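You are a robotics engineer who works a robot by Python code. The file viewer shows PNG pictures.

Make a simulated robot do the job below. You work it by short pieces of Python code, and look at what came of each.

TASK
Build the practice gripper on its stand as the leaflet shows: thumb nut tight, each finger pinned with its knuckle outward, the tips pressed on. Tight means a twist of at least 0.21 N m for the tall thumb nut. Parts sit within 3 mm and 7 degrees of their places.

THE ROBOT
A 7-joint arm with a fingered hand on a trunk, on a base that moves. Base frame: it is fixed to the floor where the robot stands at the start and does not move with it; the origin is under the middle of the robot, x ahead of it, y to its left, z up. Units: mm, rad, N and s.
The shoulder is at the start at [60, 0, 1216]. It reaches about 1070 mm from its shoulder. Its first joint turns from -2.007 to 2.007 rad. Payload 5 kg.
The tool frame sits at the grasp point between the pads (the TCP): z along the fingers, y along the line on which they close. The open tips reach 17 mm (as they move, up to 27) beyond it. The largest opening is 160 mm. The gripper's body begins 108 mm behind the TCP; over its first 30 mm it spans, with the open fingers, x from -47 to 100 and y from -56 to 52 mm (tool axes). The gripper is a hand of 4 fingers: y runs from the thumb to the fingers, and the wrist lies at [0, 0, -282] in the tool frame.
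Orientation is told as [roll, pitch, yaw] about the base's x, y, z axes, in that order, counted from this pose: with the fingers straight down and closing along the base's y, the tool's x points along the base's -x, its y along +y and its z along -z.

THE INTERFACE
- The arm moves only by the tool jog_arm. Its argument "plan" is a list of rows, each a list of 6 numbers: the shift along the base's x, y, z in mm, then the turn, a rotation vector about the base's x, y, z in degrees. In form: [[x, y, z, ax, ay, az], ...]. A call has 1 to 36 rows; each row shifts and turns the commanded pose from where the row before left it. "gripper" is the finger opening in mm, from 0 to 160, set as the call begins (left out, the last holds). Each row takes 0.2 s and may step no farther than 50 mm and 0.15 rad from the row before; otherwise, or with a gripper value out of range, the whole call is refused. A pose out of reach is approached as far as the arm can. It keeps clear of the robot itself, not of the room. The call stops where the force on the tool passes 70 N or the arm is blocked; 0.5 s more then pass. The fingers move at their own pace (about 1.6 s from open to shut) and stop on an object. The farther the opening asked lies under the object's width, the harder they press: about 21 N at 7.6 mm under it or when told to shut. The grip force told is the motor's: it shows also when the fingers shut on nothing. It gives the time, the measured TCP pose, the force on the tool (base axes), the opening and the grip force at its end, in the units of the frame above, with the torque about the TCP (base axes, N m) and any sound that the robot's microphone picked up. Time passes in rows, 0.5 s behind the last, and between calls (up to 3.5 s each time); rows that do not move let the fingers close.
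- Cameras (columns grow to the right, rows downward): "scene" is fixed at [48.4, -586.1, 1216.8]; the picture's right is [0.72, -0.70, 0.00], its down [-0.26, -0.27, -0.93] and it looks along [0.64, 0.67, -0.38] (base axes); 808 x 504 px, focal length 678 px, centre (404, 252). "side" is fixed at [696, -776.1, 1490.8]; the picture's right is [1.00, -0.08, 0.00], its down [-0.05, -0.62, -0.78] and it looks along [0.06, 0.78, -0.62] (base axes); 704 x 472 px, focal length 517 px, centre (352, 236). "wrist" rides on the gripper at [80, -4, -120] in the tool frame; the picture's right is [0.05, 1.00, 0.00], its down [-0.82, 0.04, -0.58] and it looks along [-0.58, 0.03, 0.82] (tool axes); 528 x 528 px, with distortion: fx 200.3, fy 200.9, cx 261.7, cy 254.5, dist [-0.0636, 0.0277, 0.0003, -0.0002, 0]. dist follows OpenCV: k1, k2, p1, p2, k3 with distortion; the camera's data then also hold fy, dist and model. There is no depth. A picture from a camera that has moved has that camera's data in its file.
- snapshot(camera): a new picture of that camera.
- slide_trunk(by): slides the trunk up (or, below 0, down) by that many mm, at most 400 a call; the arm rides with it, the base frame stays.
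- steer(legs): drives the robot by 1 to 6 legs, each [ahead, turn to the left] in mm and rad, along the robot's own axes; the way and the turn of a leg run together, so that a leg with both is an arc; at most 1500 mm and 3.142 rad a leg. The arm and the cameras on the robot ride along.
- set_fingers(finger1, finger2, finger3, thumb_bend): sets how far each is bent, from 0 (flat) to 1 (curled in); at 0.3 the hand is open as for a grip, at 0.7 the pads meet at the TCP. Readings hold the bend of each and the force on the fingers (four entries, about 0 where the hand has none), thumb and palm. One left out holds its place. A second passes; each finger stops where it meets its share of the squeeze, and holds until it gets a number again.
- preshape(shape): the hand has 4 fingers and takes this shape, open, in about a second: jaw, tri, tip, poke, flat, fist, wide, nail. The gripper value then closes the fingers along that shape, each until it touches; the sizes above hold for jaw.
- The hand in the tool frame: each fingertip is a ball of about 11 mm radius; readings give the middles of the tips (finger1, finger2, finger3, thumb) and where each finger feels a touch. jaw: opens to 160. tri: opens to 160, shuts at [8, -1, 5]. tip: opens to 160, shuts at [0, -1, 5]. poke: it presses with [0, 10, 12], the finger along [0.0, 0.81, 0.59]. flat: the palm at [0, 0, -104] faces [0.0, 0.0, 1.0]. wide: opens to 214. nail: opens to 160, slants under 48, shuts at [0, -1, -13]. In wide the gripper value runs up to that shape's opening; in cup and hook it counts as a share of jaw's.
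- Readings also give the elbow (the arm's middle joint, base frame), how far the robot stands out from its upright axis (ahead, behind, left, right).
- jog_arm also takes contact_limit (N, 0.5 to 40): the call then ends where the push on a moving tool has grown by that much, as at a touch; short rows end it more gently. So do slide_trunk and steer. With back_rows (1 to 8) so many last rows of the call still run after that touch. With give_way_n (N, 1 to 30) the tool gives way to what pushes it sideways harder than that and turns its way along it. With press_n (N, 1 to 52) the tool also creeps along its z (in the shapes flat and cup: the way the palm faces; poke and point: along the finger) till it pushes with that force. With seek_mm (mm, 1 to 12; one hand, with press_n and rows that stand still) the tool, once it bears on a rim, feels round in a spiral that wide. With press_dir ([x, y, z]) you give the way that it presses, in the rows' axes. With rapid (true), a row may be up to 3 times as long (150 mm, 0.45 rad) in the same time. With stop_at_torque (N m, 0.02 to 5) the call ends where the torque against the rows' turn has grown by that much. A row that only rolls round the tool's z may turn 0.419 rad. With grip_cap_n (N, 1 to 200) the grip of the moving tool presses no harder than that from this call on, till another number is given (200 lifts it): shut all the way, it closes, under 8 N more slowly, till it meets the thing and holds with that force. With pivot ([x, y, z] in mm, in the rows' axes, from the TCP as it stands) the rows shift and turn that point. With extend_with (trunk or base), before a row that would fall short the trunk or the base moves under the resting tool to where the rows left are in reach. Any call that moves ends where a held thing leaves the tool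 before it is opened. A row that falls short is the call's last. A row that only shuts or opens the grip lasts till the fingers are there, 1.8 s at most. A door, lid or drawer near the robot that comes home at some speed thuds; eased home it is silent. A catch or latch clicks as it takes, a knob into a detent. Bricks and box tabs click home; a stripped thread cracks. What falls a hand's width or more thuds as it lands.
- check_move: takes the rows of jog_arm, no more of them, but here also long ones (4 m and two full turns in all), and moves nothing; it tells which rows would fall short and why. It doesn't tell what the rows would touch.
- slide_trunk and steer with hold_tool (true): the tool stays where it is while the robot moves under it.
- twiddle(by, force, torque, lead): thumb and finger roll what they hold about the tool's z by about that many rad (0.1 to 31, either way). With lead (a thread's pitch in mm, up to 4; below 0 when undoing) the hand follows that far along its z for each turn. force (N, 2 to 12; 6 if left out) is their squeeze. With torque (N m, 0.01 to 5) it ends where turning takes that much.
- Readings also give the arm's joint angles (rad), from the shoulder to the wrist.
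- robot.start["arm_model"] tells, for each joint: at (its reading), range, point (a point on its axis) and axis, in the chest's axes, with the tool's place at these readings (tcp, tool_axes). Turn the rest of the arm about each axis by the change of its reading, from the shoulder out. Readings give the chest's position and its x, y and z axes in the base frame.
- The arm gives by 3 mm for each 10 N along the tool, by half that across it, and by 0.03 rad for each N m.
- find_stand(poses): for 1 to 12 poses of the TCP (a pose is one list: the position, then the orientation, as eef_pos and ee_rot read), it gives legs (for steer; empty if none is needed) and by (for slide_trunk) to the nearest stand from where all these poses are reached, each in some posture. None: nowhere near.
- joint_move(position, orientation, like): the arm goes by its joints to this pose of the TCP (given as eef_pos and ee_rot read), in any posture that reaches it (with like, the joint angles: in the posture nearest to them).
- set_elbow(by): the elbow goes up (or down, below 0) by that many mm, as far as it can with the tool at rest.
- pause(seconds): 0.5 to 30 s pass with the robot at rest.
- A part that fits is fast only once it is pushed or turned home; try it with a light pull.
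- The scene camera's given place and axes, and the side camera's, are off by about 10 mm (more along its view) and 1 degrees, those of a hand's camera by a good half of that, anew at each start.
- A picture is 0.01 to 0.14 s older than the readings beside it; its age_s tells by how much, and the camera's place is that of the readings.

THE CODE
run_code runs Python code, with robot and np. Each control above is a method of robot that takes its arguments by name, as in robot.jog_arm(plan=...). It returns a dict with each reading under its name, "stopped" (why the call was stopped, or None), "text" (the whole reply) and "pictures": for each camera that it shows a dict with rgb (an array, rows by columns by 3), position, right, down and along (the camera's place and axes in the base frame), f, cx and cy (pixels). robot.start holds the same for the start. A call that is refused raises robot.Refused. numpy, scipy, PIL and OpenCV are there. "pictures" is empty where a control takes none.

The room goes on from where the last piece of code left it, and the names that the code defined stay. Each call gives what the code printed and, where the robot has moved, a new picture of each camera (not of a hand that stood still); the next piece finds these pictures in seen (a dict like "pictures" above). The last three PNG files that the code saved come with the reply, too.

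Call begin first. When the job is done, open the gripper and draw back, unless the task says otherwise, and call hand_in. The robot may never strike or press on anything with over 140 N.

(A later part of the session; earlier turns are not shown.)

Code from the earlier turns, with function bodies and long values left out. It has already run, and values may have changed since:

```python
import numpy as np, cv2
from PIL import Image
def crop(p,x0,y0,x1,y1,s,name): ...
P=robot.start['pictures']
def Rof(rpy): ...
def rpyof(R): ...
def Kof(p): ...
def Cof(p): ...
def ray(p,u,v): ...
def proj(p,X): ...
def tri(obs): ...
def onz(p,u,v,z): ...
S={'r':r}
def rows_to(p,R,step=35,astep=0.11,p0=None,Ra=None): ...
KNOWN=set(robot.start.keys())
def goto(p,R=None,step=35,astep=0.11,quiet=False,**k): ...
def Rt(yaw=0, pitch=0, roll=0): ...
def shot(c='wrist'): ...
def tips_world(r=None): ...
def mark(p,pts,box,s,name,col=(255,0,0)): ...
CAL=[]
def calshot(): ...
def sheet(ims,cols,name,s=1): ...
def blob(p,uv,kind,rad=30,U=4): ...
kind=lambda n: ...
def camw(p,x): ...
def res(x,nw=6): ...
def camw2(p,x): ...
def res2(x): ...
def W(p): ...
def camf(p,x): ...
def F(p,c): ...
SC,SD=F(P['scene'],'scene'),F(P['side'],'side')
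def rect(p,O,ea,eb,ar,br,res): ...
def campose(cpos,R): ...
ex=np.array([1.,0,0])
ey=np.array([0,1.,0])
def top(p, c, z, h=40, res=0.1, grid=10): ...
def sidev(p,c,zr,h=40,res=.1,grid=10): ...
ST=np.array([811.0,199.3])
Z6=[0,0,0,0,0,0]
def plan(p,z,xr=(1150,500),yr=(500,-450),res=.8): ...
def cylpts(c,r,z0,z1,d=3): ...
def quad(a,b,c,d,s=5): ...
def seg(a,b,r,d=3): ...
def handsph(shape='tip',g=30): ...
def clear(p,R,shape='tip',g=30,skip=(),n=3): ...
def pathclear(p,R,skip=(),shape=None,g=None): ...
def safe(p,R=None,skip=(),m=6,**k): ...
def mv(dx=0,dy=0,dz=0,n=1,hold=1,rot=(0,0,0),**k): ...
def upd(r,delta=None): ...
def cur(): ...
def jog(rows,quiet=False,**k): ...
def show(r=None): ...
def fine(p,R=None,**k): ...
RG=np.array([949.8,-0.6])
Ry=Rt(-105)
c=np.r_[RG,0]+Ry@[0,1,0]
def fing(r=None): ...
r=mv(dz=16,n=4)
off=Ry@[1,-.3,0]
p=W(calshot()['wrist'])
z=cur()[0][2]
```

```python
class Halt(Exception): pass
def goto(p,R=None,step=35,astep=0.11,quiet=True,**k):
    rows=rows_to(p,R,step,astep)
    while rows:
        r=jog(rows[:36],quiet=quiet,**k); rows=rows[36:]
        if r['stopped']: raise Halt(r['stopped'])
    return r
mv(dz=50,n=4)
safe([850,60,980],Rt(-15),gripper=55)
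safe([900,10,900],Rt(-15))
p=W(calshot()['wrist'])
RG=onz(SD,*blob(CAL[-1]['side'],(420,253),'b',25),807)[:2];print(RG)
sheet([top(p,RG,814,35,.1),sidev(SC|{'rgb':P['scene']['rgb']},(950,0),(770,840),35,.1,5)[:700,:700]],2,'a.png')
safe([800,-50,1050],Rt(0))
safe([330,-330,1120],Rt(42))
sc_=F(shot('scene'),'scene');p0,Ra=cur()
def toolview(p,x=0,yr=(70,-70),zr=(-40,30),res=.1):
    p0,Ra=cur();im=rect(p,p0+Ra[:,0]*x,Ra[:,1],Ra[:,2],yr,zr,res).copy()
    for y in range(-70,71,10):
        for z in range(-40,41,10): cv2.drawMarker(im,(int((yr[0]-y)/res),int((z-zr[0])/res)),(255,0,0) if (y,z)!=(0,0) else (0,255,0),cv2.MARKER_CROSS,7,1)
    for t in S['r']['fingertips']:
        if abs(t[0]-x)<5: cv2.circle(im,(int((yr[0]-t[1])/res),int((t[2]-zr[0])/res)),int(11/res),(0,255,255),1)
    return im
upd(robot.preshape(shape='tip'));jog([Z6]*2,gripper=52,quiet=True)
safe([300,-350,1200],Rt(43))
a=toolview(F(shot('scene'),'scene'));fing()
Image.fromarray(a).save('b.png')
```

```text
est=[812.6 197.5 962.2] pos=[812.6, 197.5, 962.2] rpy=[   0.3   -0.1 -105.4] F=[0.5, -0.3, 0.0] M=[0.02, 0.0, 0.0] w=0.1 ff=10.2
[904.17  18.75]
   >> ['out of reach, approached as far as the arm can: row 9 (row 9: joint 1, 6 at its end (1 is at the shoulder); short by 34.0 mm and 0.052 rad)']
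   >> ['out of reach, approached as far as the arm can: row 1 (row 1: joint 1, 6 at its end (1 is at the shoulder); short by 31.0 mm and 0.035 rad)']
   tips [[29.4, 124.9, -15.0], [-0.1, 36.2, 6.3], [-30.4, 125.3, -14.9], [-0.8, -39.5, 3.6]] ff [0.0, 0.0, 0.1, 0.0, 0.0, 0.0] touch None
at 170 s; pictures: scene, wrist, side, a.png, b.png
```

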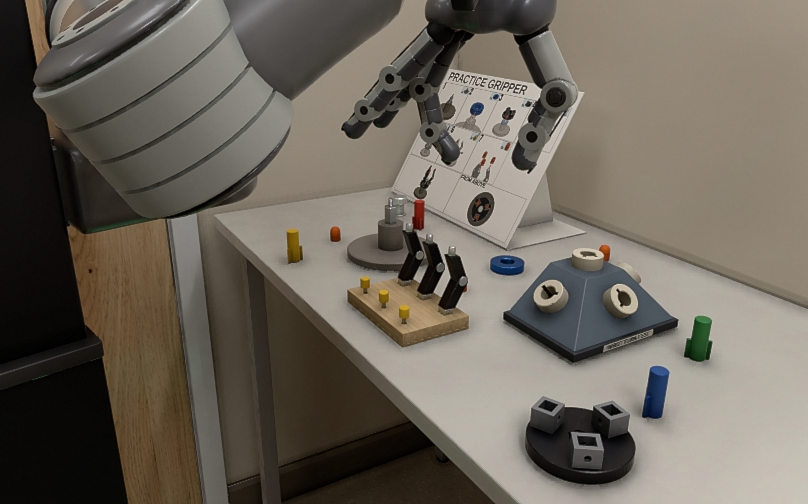

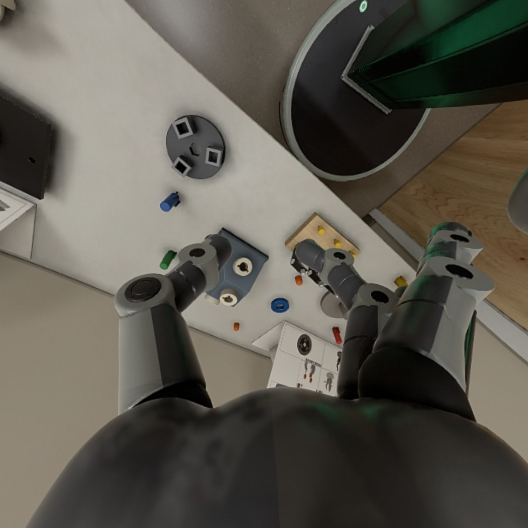

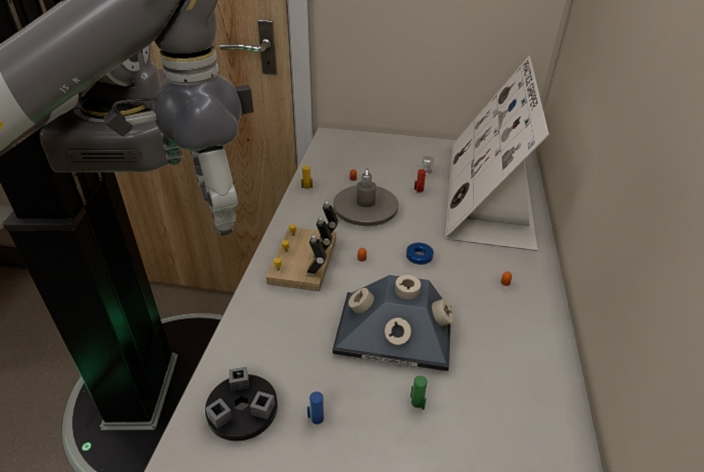

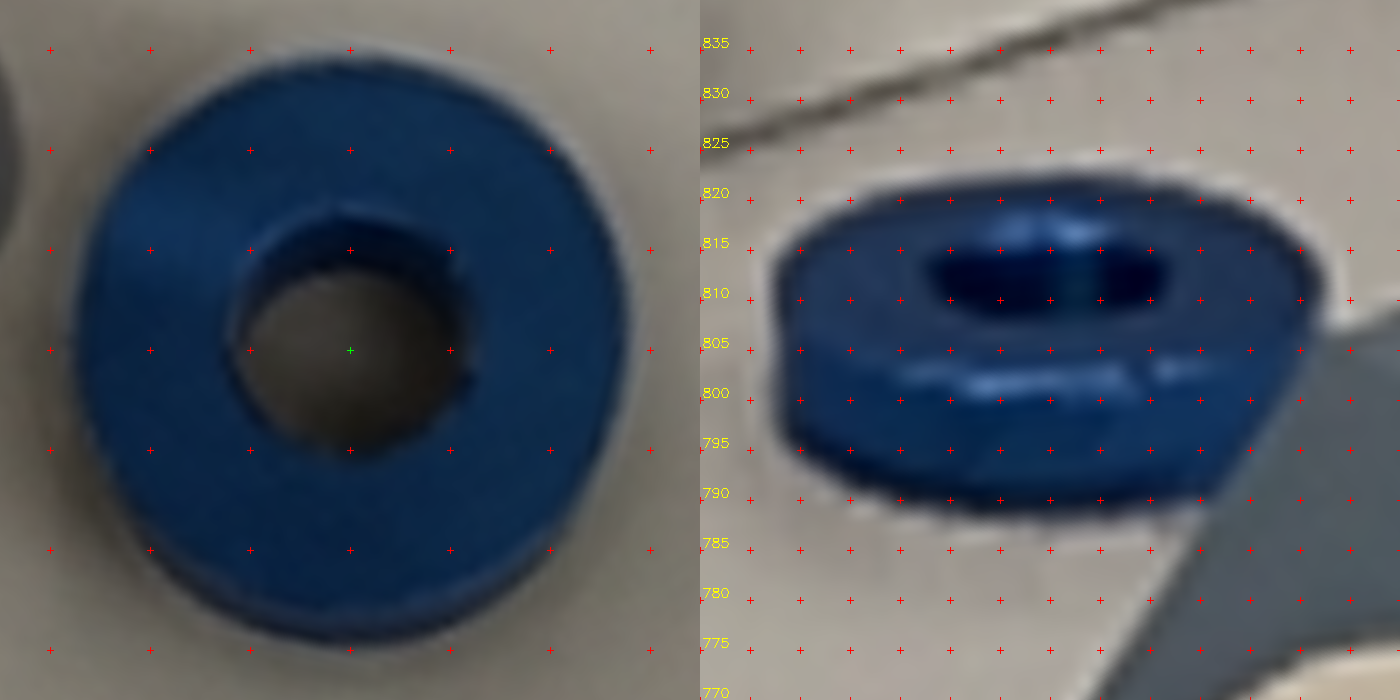

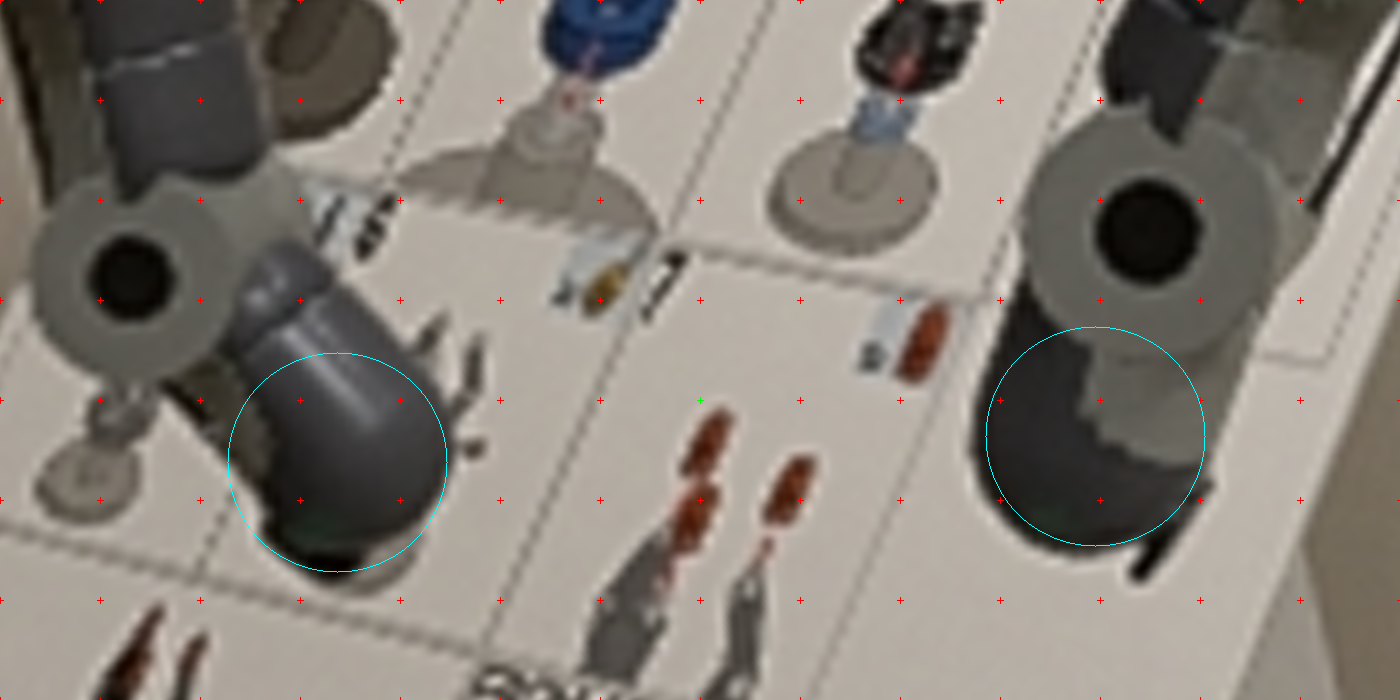

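```python
def post(): print('  q',S['r']['joint angles'],'elbow',S['r']['elbow'],'chest z',S['r']['chest position'][2])
post();show()
safe([560,-280,1130],Rt(0));post()
safe([760,-80,1050],Rt(-30));post()
```

```text
q [1.962, 1.702, 2.103, 2.269, -2.595, 2.843, -2.937] elbow [221.3, -247.9, 1175.4] chest z 1205.5
est=[ 561.5 -190.7 1086.8] pos=[561.5, -190.7, 1086.8] rpy=[-0.1 -0.2 21. ] F=[0.0, -1.0, 0.0] M=[-0.02, -0.01, -0.01] w=52.5 ff=0.0
   >> ['out of reach, approached as far as the arm can: row 1 (row 1: joint 1, 6 at its end (1 is at the shoulder); short by 13.0 mm and 0.052 rad)']
  q [1.963, 1.682, 2.105, 2.232, -2.59, 2.838, -2.923] elbow [219.4, -249.6, 1183.4] chest z 1205.5
  q [1.408, 1.621, 1.881, 2.077, -2.36, 2.384, -1.323] elbow [436.1, -268.7, 1213.7] chest z 1220.3
at 172 s; pictures: scene, wrist, side
```

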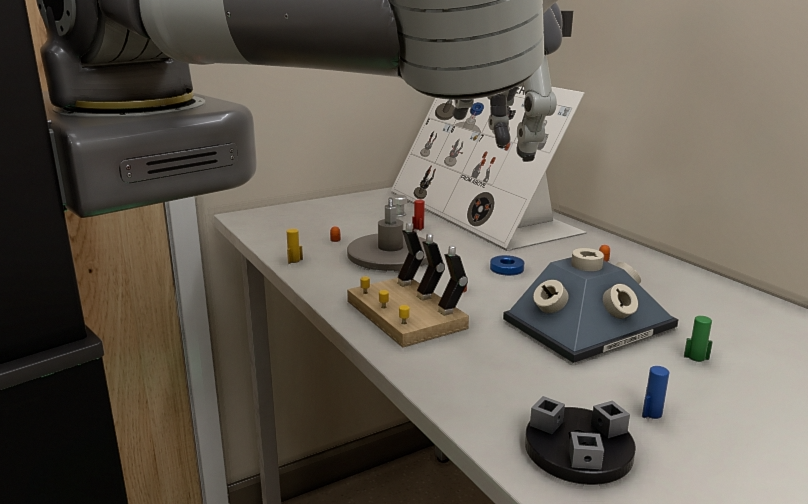

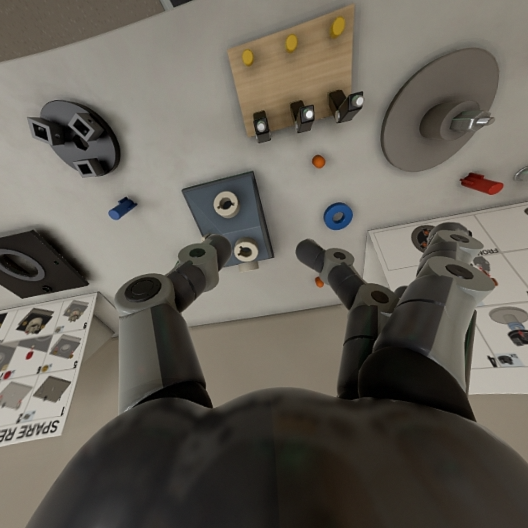

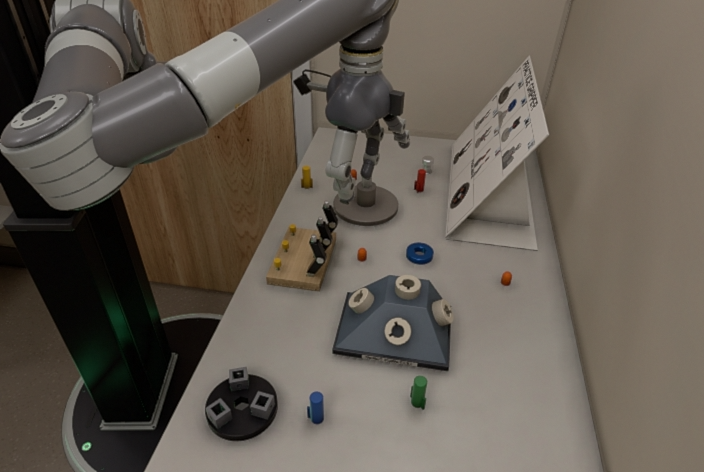

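```python
show()
r=upd(robot.set_elbow(by=330));print(r['stopped']);post();show()
```

```text
est=[ 763.5  -80.1 1051.6] pos=[763.5, -80.1, 1051.6] rpy=[ -0.2   0.2 -30. ] F=[-0.4, -0.8, -0.3] M=[0.02, -0.04, 0.0] w=52.5 ff=0.0
None
  q [1.429, 1.609, 1.831, 2.091, -2.304, 2.286, -1.267] elbow [431.8, -268.5, 1235.7] chest z 1237.4
est=[ 763.5  -80.1 1051.6] pos=[763.4, -80.3, 1051.6] rpy=[  0.1  -0.1 -29.9] F=[0.6, -0.6, -1.0] M=[0.01, -0.01, -0.01] w=52.5 ff=0.1
at 175 s; pictures: scene, wrist, side
```

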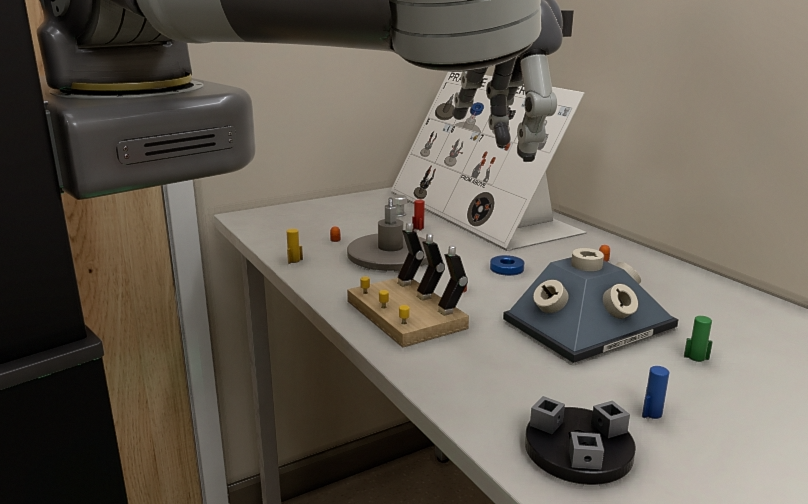

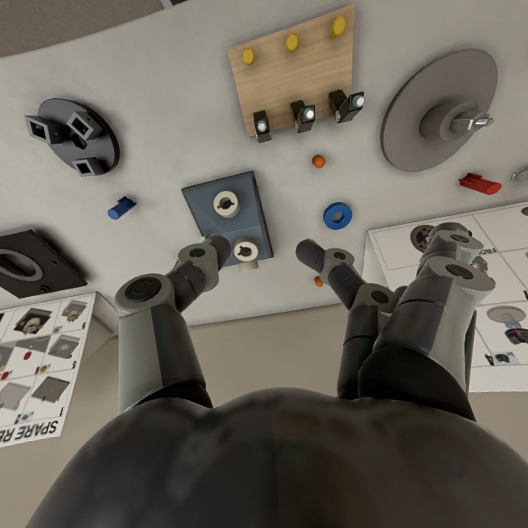

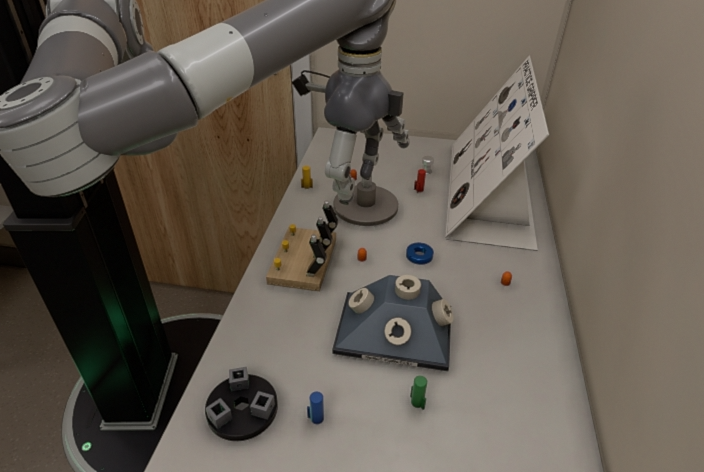

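```python
print(r['text'].split('\n')[-2:])
safe([720,-60,1100],Rt(-30))
r=robot.joint_move(position=[720,-50,1100],orientation=[0,0,-0.52],like=[0.9,0.35,0.8,2.2,-0.8,0.9,-0.8]);upd(r,'reset');show();post()
```

```text
['chest position: [296.9, 118.2, 1237.4]', 'chest axes: [[0.9986, -0.0532, -0.0001], [0.0532, 0.9986, 0.0001], [0.0, -0.0001, 1.0]]']
est=[ 720.2  -50.2 1100.1] pos=[720.2, -50.2, 1100.1] rpy=[ -0.1  -0.1 -29.9] F=[-0.4, -0.5, 0.1] M=[0.01, 0.01, -0.02] w=52.5 ff=0.0
  q [1.543, 0.297, 1.295, 2.192, -0.653, 1.054, -1.41] elbow [394.1, -8.2, 1596.6] chest z 1229.9
at 181 s; pictures: scene, wrist, side
```

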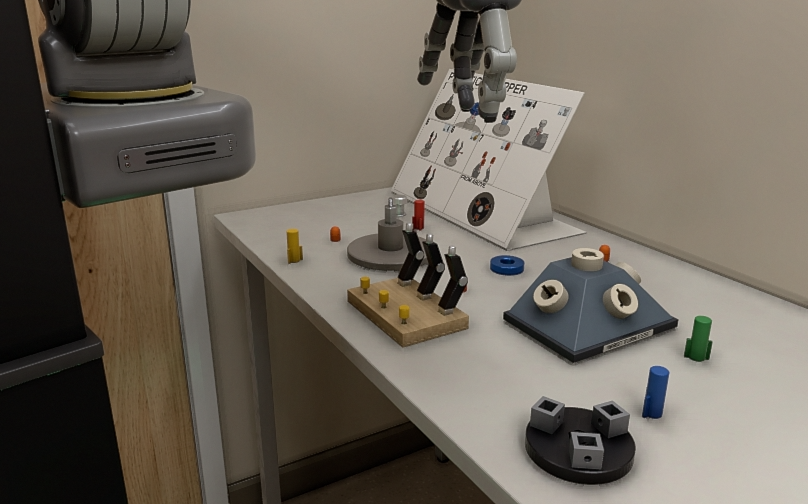

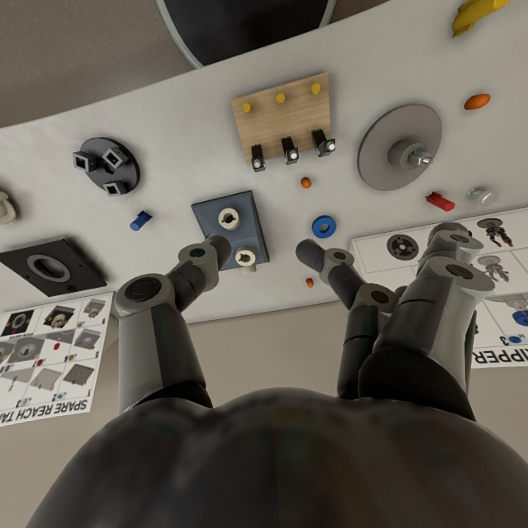

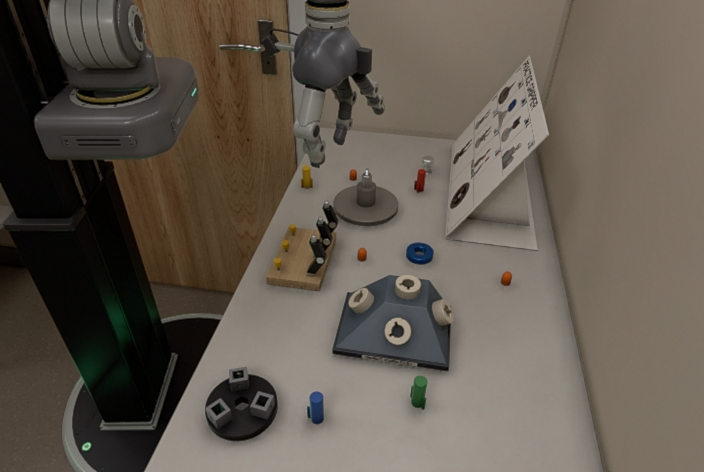

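```python
RG=np.array([905.9,18.7]);Ry=Rt(-3,0,-0.7)
print(Ry@[0,-38,0],clear([*RG,819],Ry,'tip',72))
safe([880,10,950],Ry,gripper=70)
safe([*RG,850],Ry);fine([*RG,835],Ry)
def ringfit(p,z,c0):
    # centre of the blue top face in a flattened view
    im=rect(p,[c0[0],c0[1],z],ey,ex,(40,-40),(40,-40),.1).astype(float)
    return im
p=W(shot());sheet([top(p,RG,814,35,.1)],1,'a.png');show()
```

```text
[ -1.99 -37.95   0.46] [(1.4, 'table', (0, 46, 6)), (12.0, 'stand', (30, 124, -14)), (43.3, 'leaflet', (-30, 124, -14))]
est=[906.   18.6 835.5] pos=[906.1, 18.5, 836.4] rpy=[-0.3 -0.2 -3.2] F=[-0.1, -0.3, -0.4] M=[0.0, 0.0, 0.0] w=70.1 ff=0.1
at 185 s; pictures: scene, wrist, side, a.png
```

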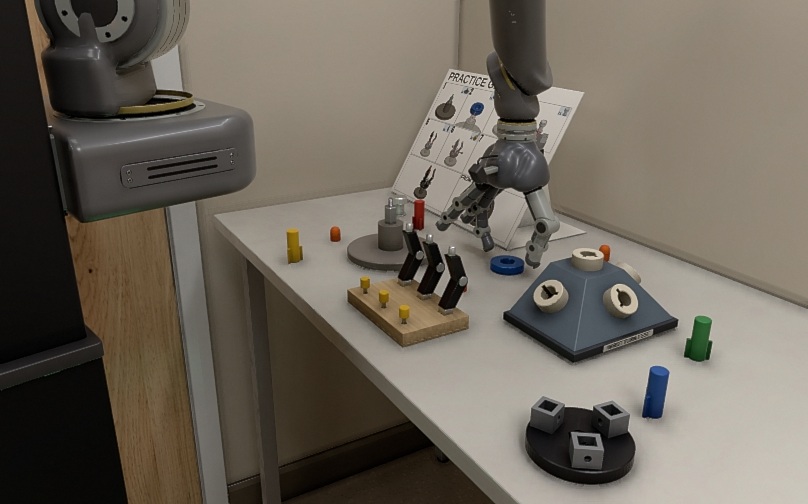

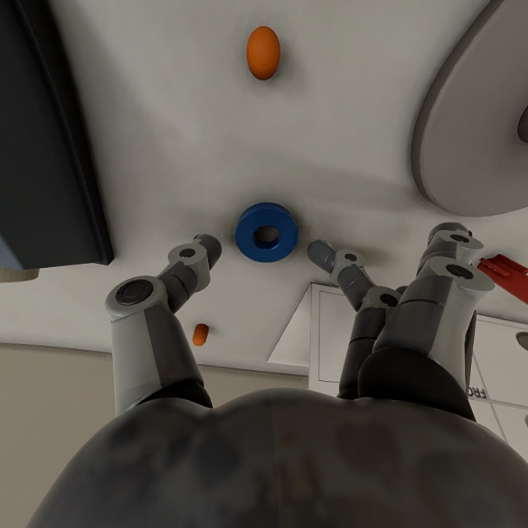

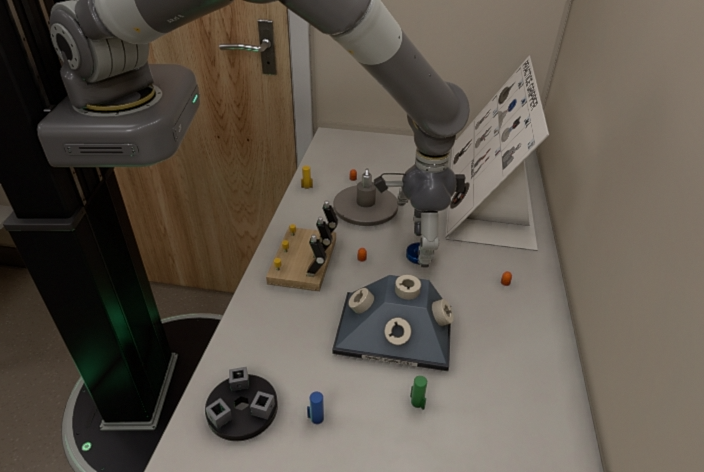

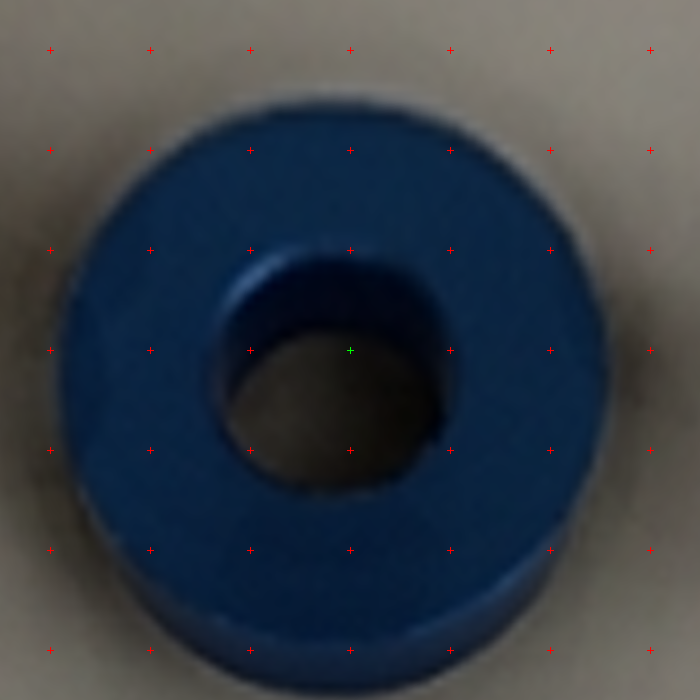

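```python
RG=np.array([904.2,20.4]);Ry=Rt(-3,0,0.9)
fine([RG[0],RG[1]+.7,823],Ry,gripper=63);show()
r=mv(dz=-8,n=10,hold=0,contact_limit=4);fing()
r=jog([Z6]*8,gripper=0,grip_cap_n=7,press_n=3);fing()
r=jog([Z6]*3);fing()
a=shot()
r=mv(dz=4,n=4,hold=2);fing()
ims=[a['rgb'][185:295,195:335]]
for i in range(5):
    ims.append(shot()['rgb'][185:295,195:335]);upd(robot.pause(seconds=1.5));show();fing()
sheet(ims,3,'a.png',3.5)
```

```text
est=[904.   21.3 823.4] pos=[903.6, 21.6, 824.2] rpy=[ 0.7 -0.1 -2.7] F=[1.2, 0.4, 0.6] M=[-0.03, 0.02, 0.02] w=62.5 ff=0.1
STOP: stopped in row 8: the force on the tool changed by as much as was asked; the commanded pose now lies on the row's line, as far along as the tool got est=[905.4  21.3 818.9] pos=[905.4, 21.3, 818.9] rpy=[ 0.6 -0.1 -2.8] F=[-0.5, 0.1, 0.7] M=[-0.06, 0.0, 0.01] w=62.9 ff=0.1
   >> ["stopped in row 8: the force on the tool changed by as much as was asked; the commanded pose now lies on the row's line, as far along as the tool got"]
   tips [[30.1, 122.2, -11.3], [-0.5, 42.1, 6.3], [-30.4, 121.5, -12.1], [-0.3, -43.7, 3.4]] ff [0.0, 0.0, 0.0, 0.0, 1.1, 0.1] touch [None, None, None, [0.2, -50.2, 18.4]]
est=[905.   21.3 818.8] pos=[905.0, 21.3, 818.8] rpy=[ 0.5 -0.1 -2.7] F=[-0.44, -0.56, 3.18] M=[-0.19, -0.01, 0.03] w=50.6 ff=7.0
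   tips [[29.7, 95.5, 3.6], [0.9, 34.6, 6.0], [-29.9, 96.7, 3.3], [-0.4, -39.1, 3.8]] ff [0.0, 6.2, 0.1, 0.0, 9.8, 0.0] touch [None, [-2.1, 27.2, 6.0], None, [2.4, -34.1, 10.8]]
est=[905.   21.3 818.8] pos=[905.0, 21.3, 818.8] rpy=[ 0.5 -0.1 -2.7] F=[-0.23, -0.07, 3.13] M=[-0.16, 0.03, 0.0] w=50.6 ff=7.2
   tips [[29.5, 94.3, 3.9], [0.9, 34.6, 6.0], [-30.0, 95.1, 3.8], [-0.4, -39.1, 3.8]] ff [0.0, 6.1, 0.0, 0.1, 9.8, 0.0] touch [None, [-2.1, 27.8, 6.1], None, [1.1, -34.0, 10.6]]
est=[905.4  21.5 822.1] pos=[905.8, 21.6, 821.4] rpy=[ 0.8  0.  -2.7] F=[0.06, -0.3, -1.07] M=[0.01, 0.02, -0.03] w=50.1 ff=7.0
   tips [[29.5, 94.3, 3.9], [0.9, 34.6, 6.0], [-30.0, 95.1, 3.8], [-0.4, -39.1, 3.8]] ff [0.0, 6.3, 0.0, 0.0, 6.4, 0.0] touch [None, [-2.3, 27.0, 5.6], None, [1.9, -29.0, 4.6]]
est=[905.4  21.5 822.1] pos=[905.8, 21.6, 821.3] rpy=[ 0.8  0.  -2.7] F=[0.1, 0.03, -0.75] M=[-0.03, -0.02, 0.01] w=50.1 ff=7.2
   tips [[29.5, 94.3, 3.9], [0.9, 34.6, 6.0], [-30.0, 95.1, 3.8], [-0.4, -39.1, 3.8]] ff [0.0, 6.3, 0.1, 0.1, 6.2, 0.0] touch [None, [-2.0, 27.2, 6.0], None, [1.0, -28.7, 5.1]]
est=[905.4  21.5 822.1] pos=[905.8, 21.6, 821.3] rpy=[ 0.8  0.  -2.7] F=[-0.21, 0.13, -0.6] M=[-0.02, 0.02, 0.0] w=50.1 ff=7.5
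   tips [[29.5, 94.3, 3.9], [0.9, 34.6, 6.0], [-30.0, 95.1, 3.8], [-0.4, -39.1, 3.8]] ff [0.0, 6.3, 0.1, 0.0, 6.2, 0.1] touch [None, [-1.8, 27.0, 6.1], None, [1.6, -28.7, 4.4]]
est=[905.4  21.5 822.1] pos=[905.8, 21.6, 821.3] rpy=[ 0.8  0.  -2.7] F=[-0.09, -0.07, -0.62] M=[-0.01, -0.02, 0.01] w=50.1 ff=7.2
   tips [[29.5, 94.3, 3.9], [0.9, 34.6, 6.0], [-30.0, 95.1, 3.8], [-0.4, -39.1, 3.8]] ff [0.0, 6.3, 0.0, 0.0, 6.3, 0.1] touch [None, [-1.8, 26.6, 6.0], None, [2.0, -28.7, 5.0]]
est=[905.4  21.5 822.1] pos=[905.8, 21.6, 821.3] rpy=[ 0.8  0.  -2.7] F=[0.22, 0.14, -0.92] M=[-0.01, -0.01, 0.02] w=50.1 ff=6.7
   tips [[29.5, 94.3, 3.9], [0.9, 34.6, 6.0], [-30.0, 95.1, 3.8], [-0.4, -39.1, 3.8]] ff [0.1, 6.3, 0.0, 0.0, 6.2, 0.1] touch [None, [-2.4, 26.6, 5.6], None, [1.8, -29.1, 5.3]]
est=[905.4  21.5 822.1] pos=[905.8, 21.6, 821.3] rpy=[ 0.8  0.  -2.7] F=[-0.07, -0.11, -0.68] M=[0.01, -0.06, 0.01] w=50.1 ff=7.2
   tips [[29.5, 94.3, 3.9], [0.9, 34.6, 6.0], [-30.0, 95.1, 3.8], [-0.4, -39.1, 3.8]] ff [0.0, 6.3, 0.0, 0.1, 6.2, 0.1] touch [None, [-2.3, 27.2, 6.0], None, [2.3, -28.1, 5.9]]
at 201 s; pictures: scene, wrist, side, a.png
```

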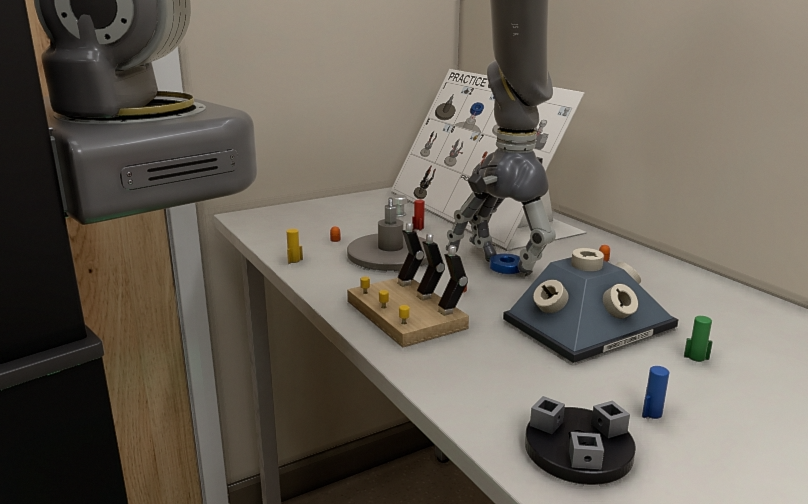

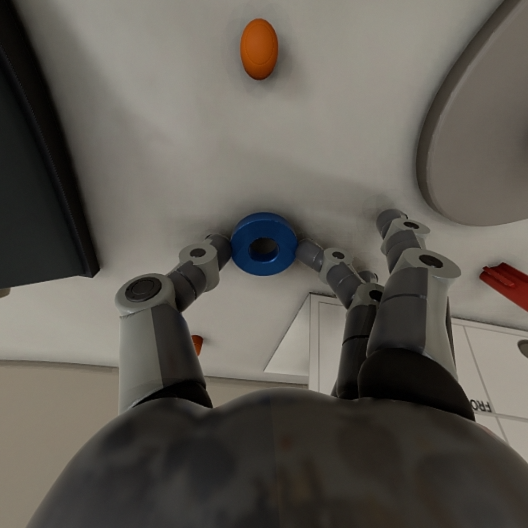

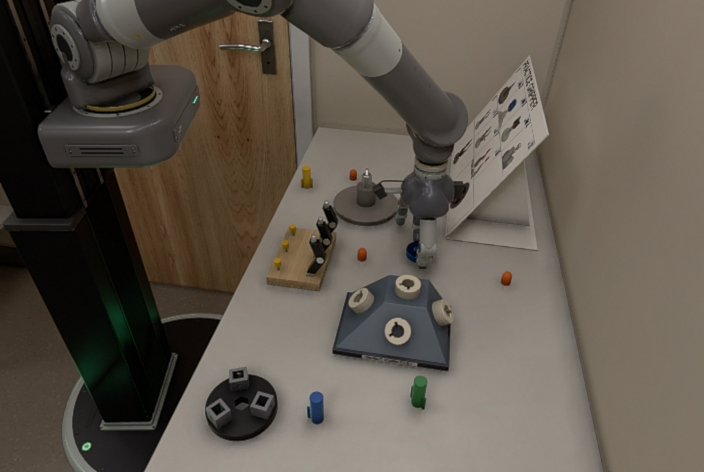

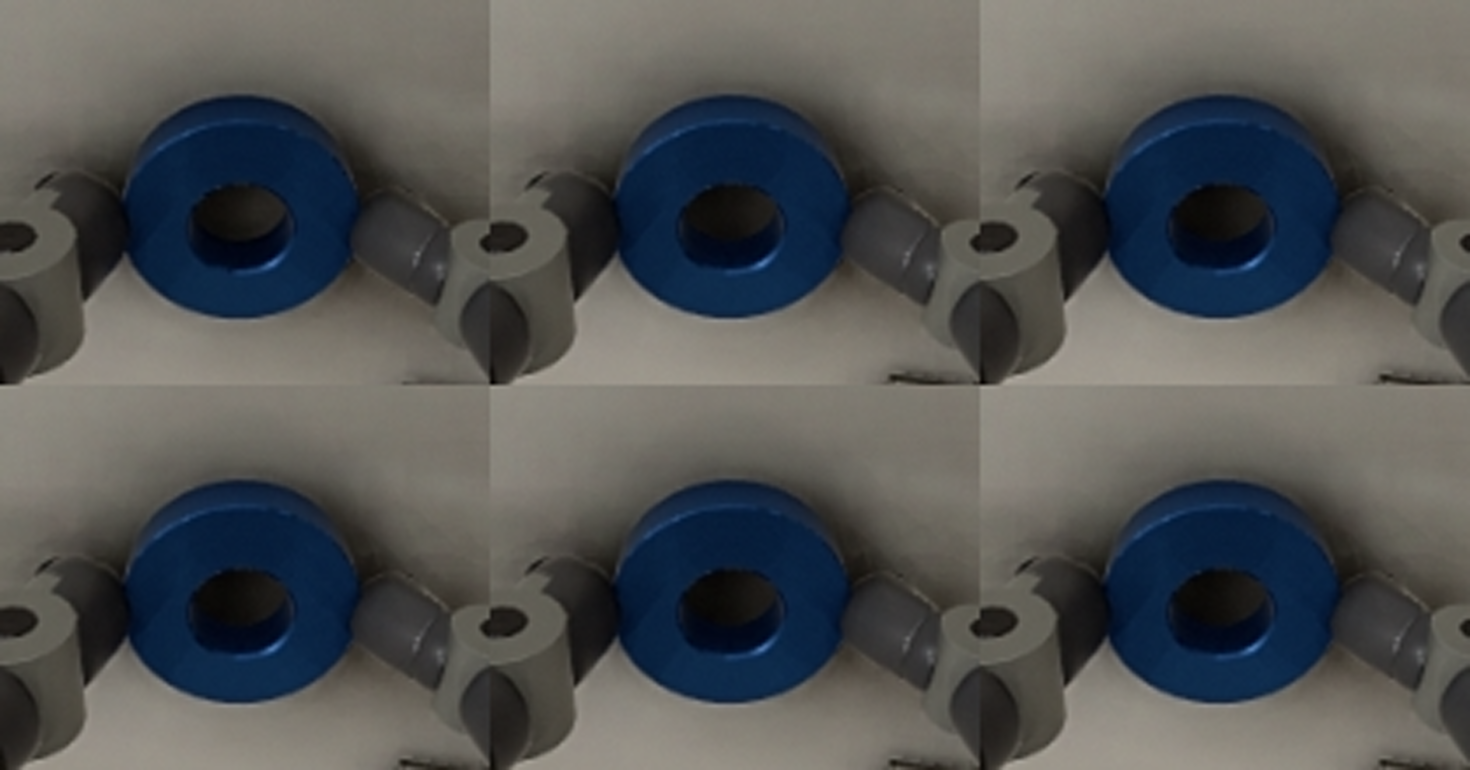

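```python
KNOWN|={'stopped in row %d'%i for i in range(40)}
ims=[]
def look(): ims.append(shot()['rgb'][185:295,195:335])
for z in (835,860,895,930):
    goto([905.4,21.5,z],Ry,step=5);look();fing()
goto([858,110,930],Ry,step=7);look();fing()
goto([ST[0],ST[1],930],Ry,step=7);look();fing();show()
sheet(ims,3,'a.png',3.5)
p=W(calshot()['wrist']);z=cur()[0][2]
sheet([top(p,ST,z-4.8,35,.1),top(p,ST,858,35,.1)],2,'b.png')
sheet([sidev(F(CAL[-1][c],c),ST,(850,950),45,.14) for c in ['scene','side']],2,'c.png')
```

```text
tips [[29.5, 94.3, 3.9], [0.9, 34.6, 6.0], [-30.0, 95.1, 3.8], [-0.4, -39.1, 3.8]] ff [0.0, 6.3, 0.1, 0.0, 6.2, 0.1] touch [None, [-2.3, 27.1, 5.7], None, [1.5, -29.2, 5.2]]
   tips [[29.5, 94.3, 3.9], [0.9, 34.6, 6.0], [-30.0, 95.1, 3.8], [-0.4, -39.1, 3.8]] ff [0.0, 6.3, 0.0, 0.0, 6.2, 0.0] touch [None, [-2.0, 27.2, 5.9], None, [1.7, -29.0, 4.7]]
   tips [[29.5, 94.3, 3.9], [0.9, 34.6, 6.0], [-30.0, 95.1, 3.8], [-0.4, -39.1, 3.8]] ff [0.0, 6.3, 0.1, 0.0, 6.2, 0.0] touch [None, [-1.7, 26.7, 6.1], None, [2.0, -28.6, 5.7]]
   tips [[29.5, 94.3, 3.9], [0.9, 34.6, 6.0], [-30.0, 95.1, 3.8], [-0.4, -39.1, 3.8]] ff [0.1, 6.1, 0.1, 0.0, 6.2, 0.0] touch [None, [-2.4, 27.9, 6.4], None, [1.8, -29.4, 4.4]]
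   tips [[29.5, 94.3, 3.9], [0.9, 34.6, 6.0], [-30.0, 95.1, 3.8], [-0.4, -39.1, 3.8]] ff [0.0, 6.2, 0.0, 0.1, 6.2, 0.0] touch [None, [-2.8, 26.6, 6.5], None, [1.5, -29.3, 5.5]]
   tips [[29.5, 94.3, 3.9], [0.9, 34.6, 6.0], [-30.0, 95.1, 3.8], [-0.4, -39.1, 3.8]] ff [0.0, 6.2, 0.1, 0.1, 6.1, 0.1] touch [None, [-2.0, 27.2, 6.1], None, [2.1, -28.8, 5.2]]
est=[811.  198.9 930.2] pos=[810.9, 198.0, 930.5] rpy=[ 0.9  0.  -3. ] F=[0.0, -0.4, -0.1] M=[-0.01, 0.0, 0.01] w=50.1 ff=7.1
at 214 s; pictures: scene, wrist, side, a.png, b.png, c.png
```

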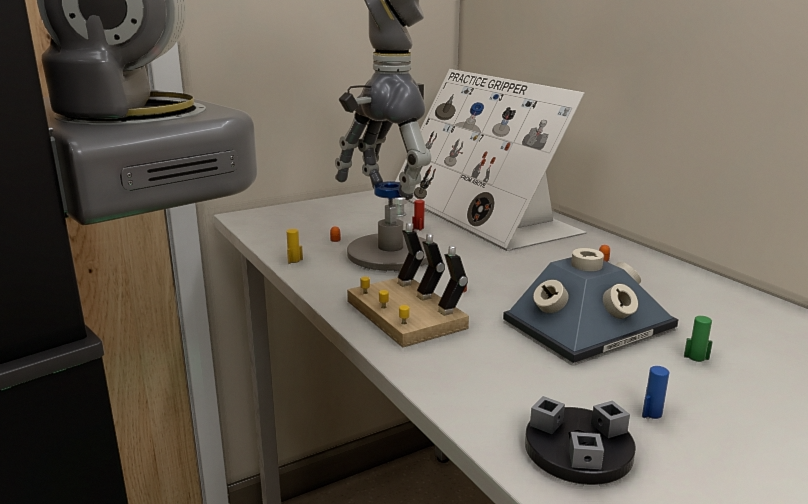

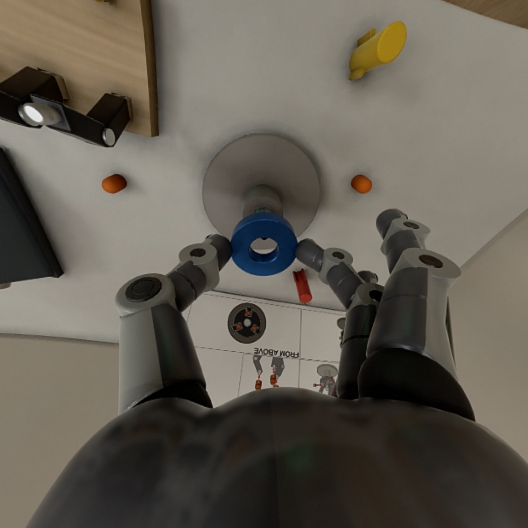

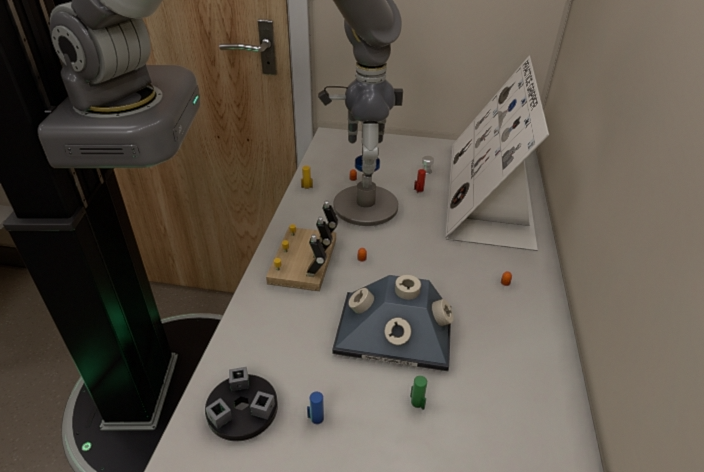

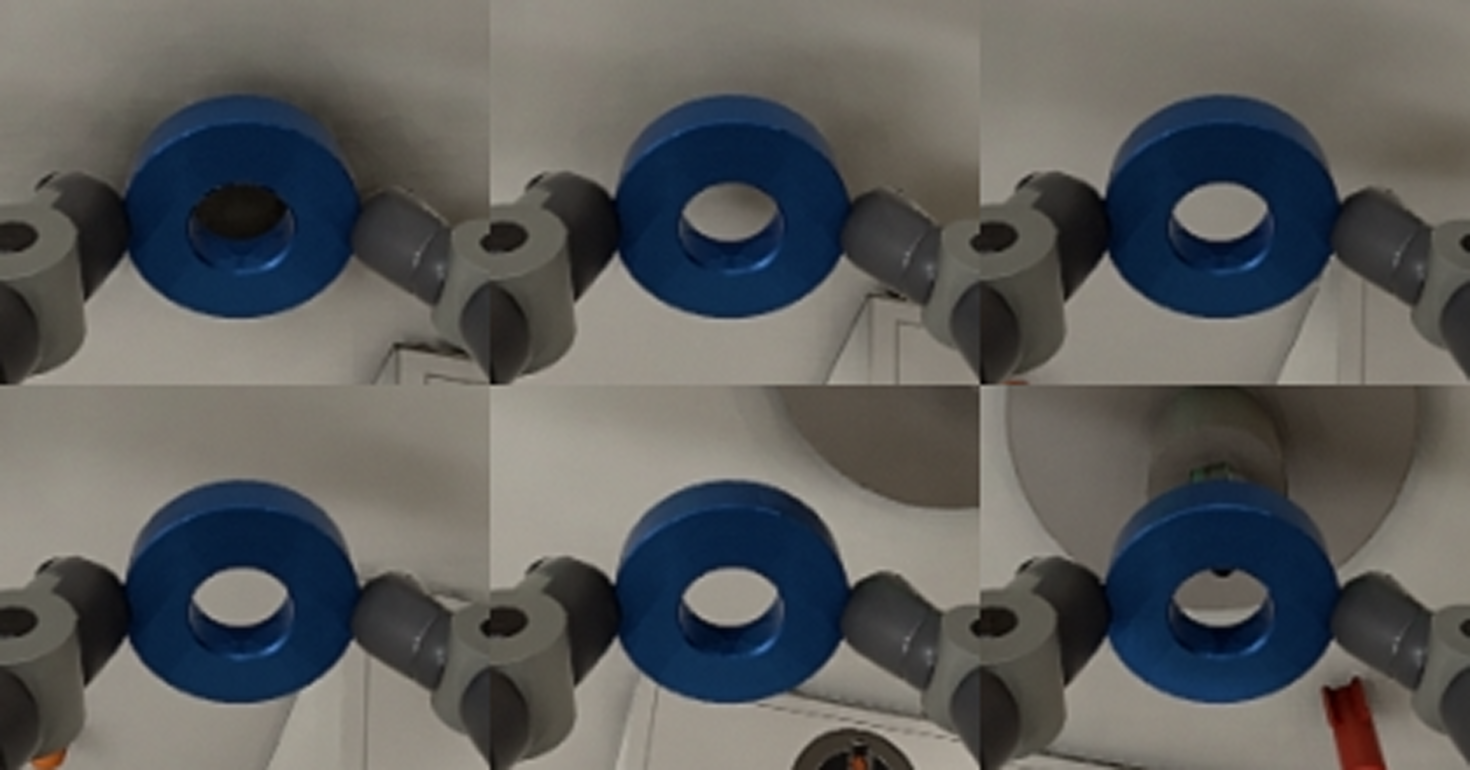

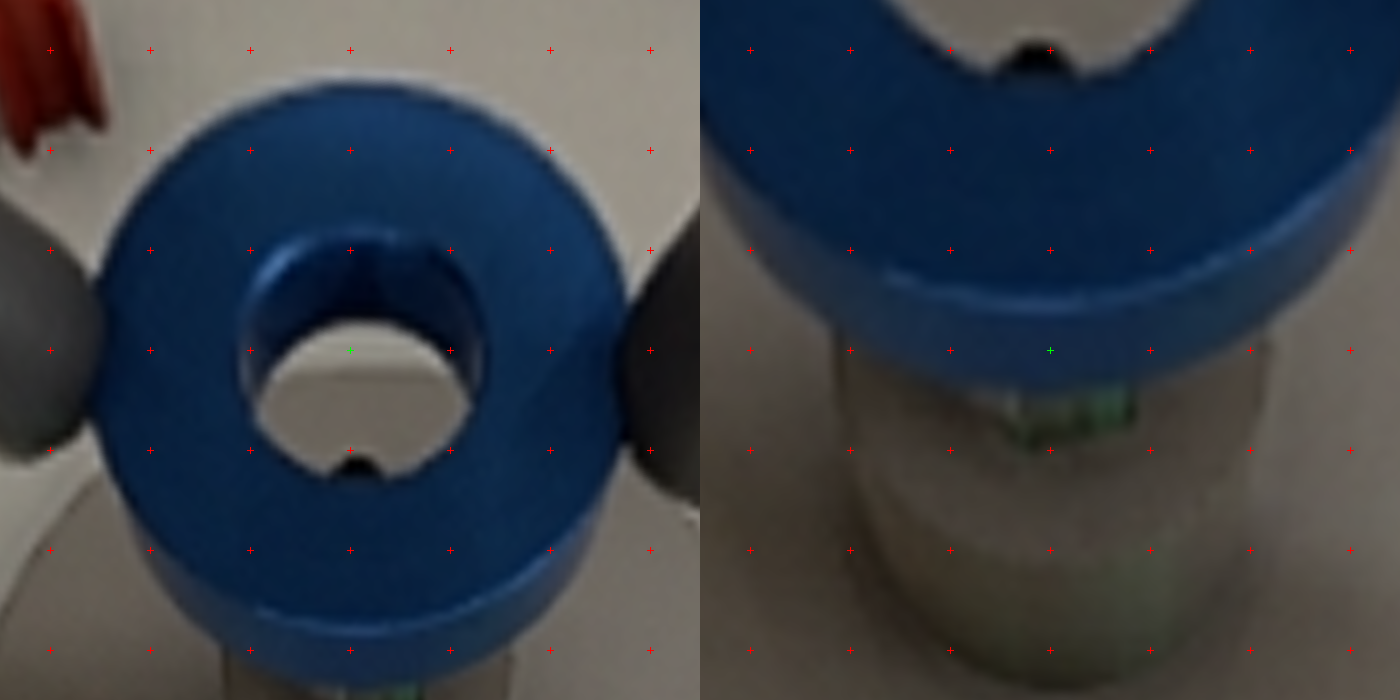

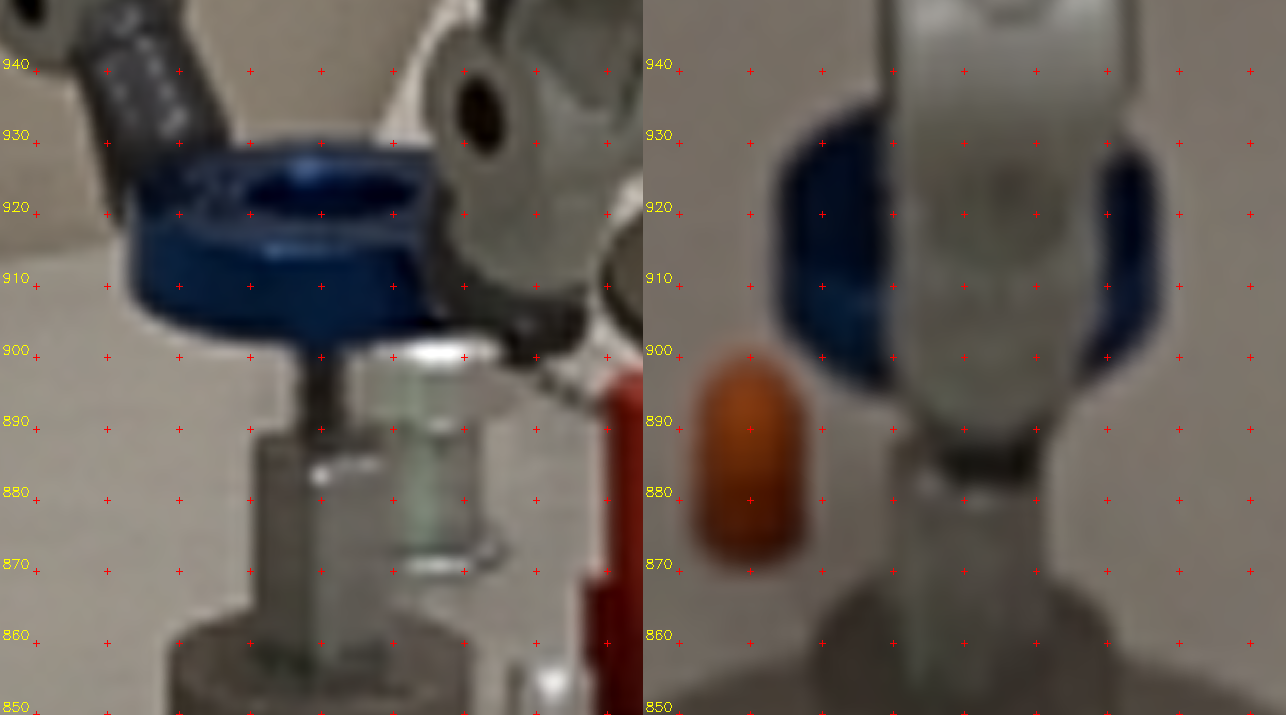

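```python
mv(0.3,1.0,-20,n=8)
r=mv(dz=-36,n=30,hold=0,contact_limit=3);fing()
p=W(shot());z=cur()[0][2]
sheet([top(p,ST,z-4.8,35,.1)],1,'b.png')
sheet([sidev(F(shot(c),c),ST,(840,930),45,.14) for c in ['scene','side']],2,'c.png')
```

```text
est=[811.3 199.9 910. ] pos=[811.0, 200.0, 909.6] rpy=[ 0.9  0.1 -3. ] F=[-0.1, -0.2, -1.6] M=[0.0, -0.02, -0.05] w=50.1 ff=6.7
STOP: stopped in row 29: the force on the tool changed by as much as was asked; the commanded pose now lies on the row's line, as far along as the tool got est=[811.6 197.8 877.9] pos=[811.6, 197.8, 877.9] rpy=[ 0.9  0.  -3. ] F=[0.1, -0.2, 1.1] M=[-0.02, -0.02, -0.04] w=50.0 ff=6.7
   tips [[29.5, 94.3, 3.9], [0.1, 34.8, 7.0], [-30.0, 95.1, 3.8], [0.3, -38.5, 3.1]] ff [0.1, 6.4, 0.0, 0.0, 6.4, 0.0] touch [None, [-2.6, 26.9, 6.0], None, [1.9, -28.5, 4.5]]
at 223 s; pictures: scene, wrist, side, b.png, c.png
```

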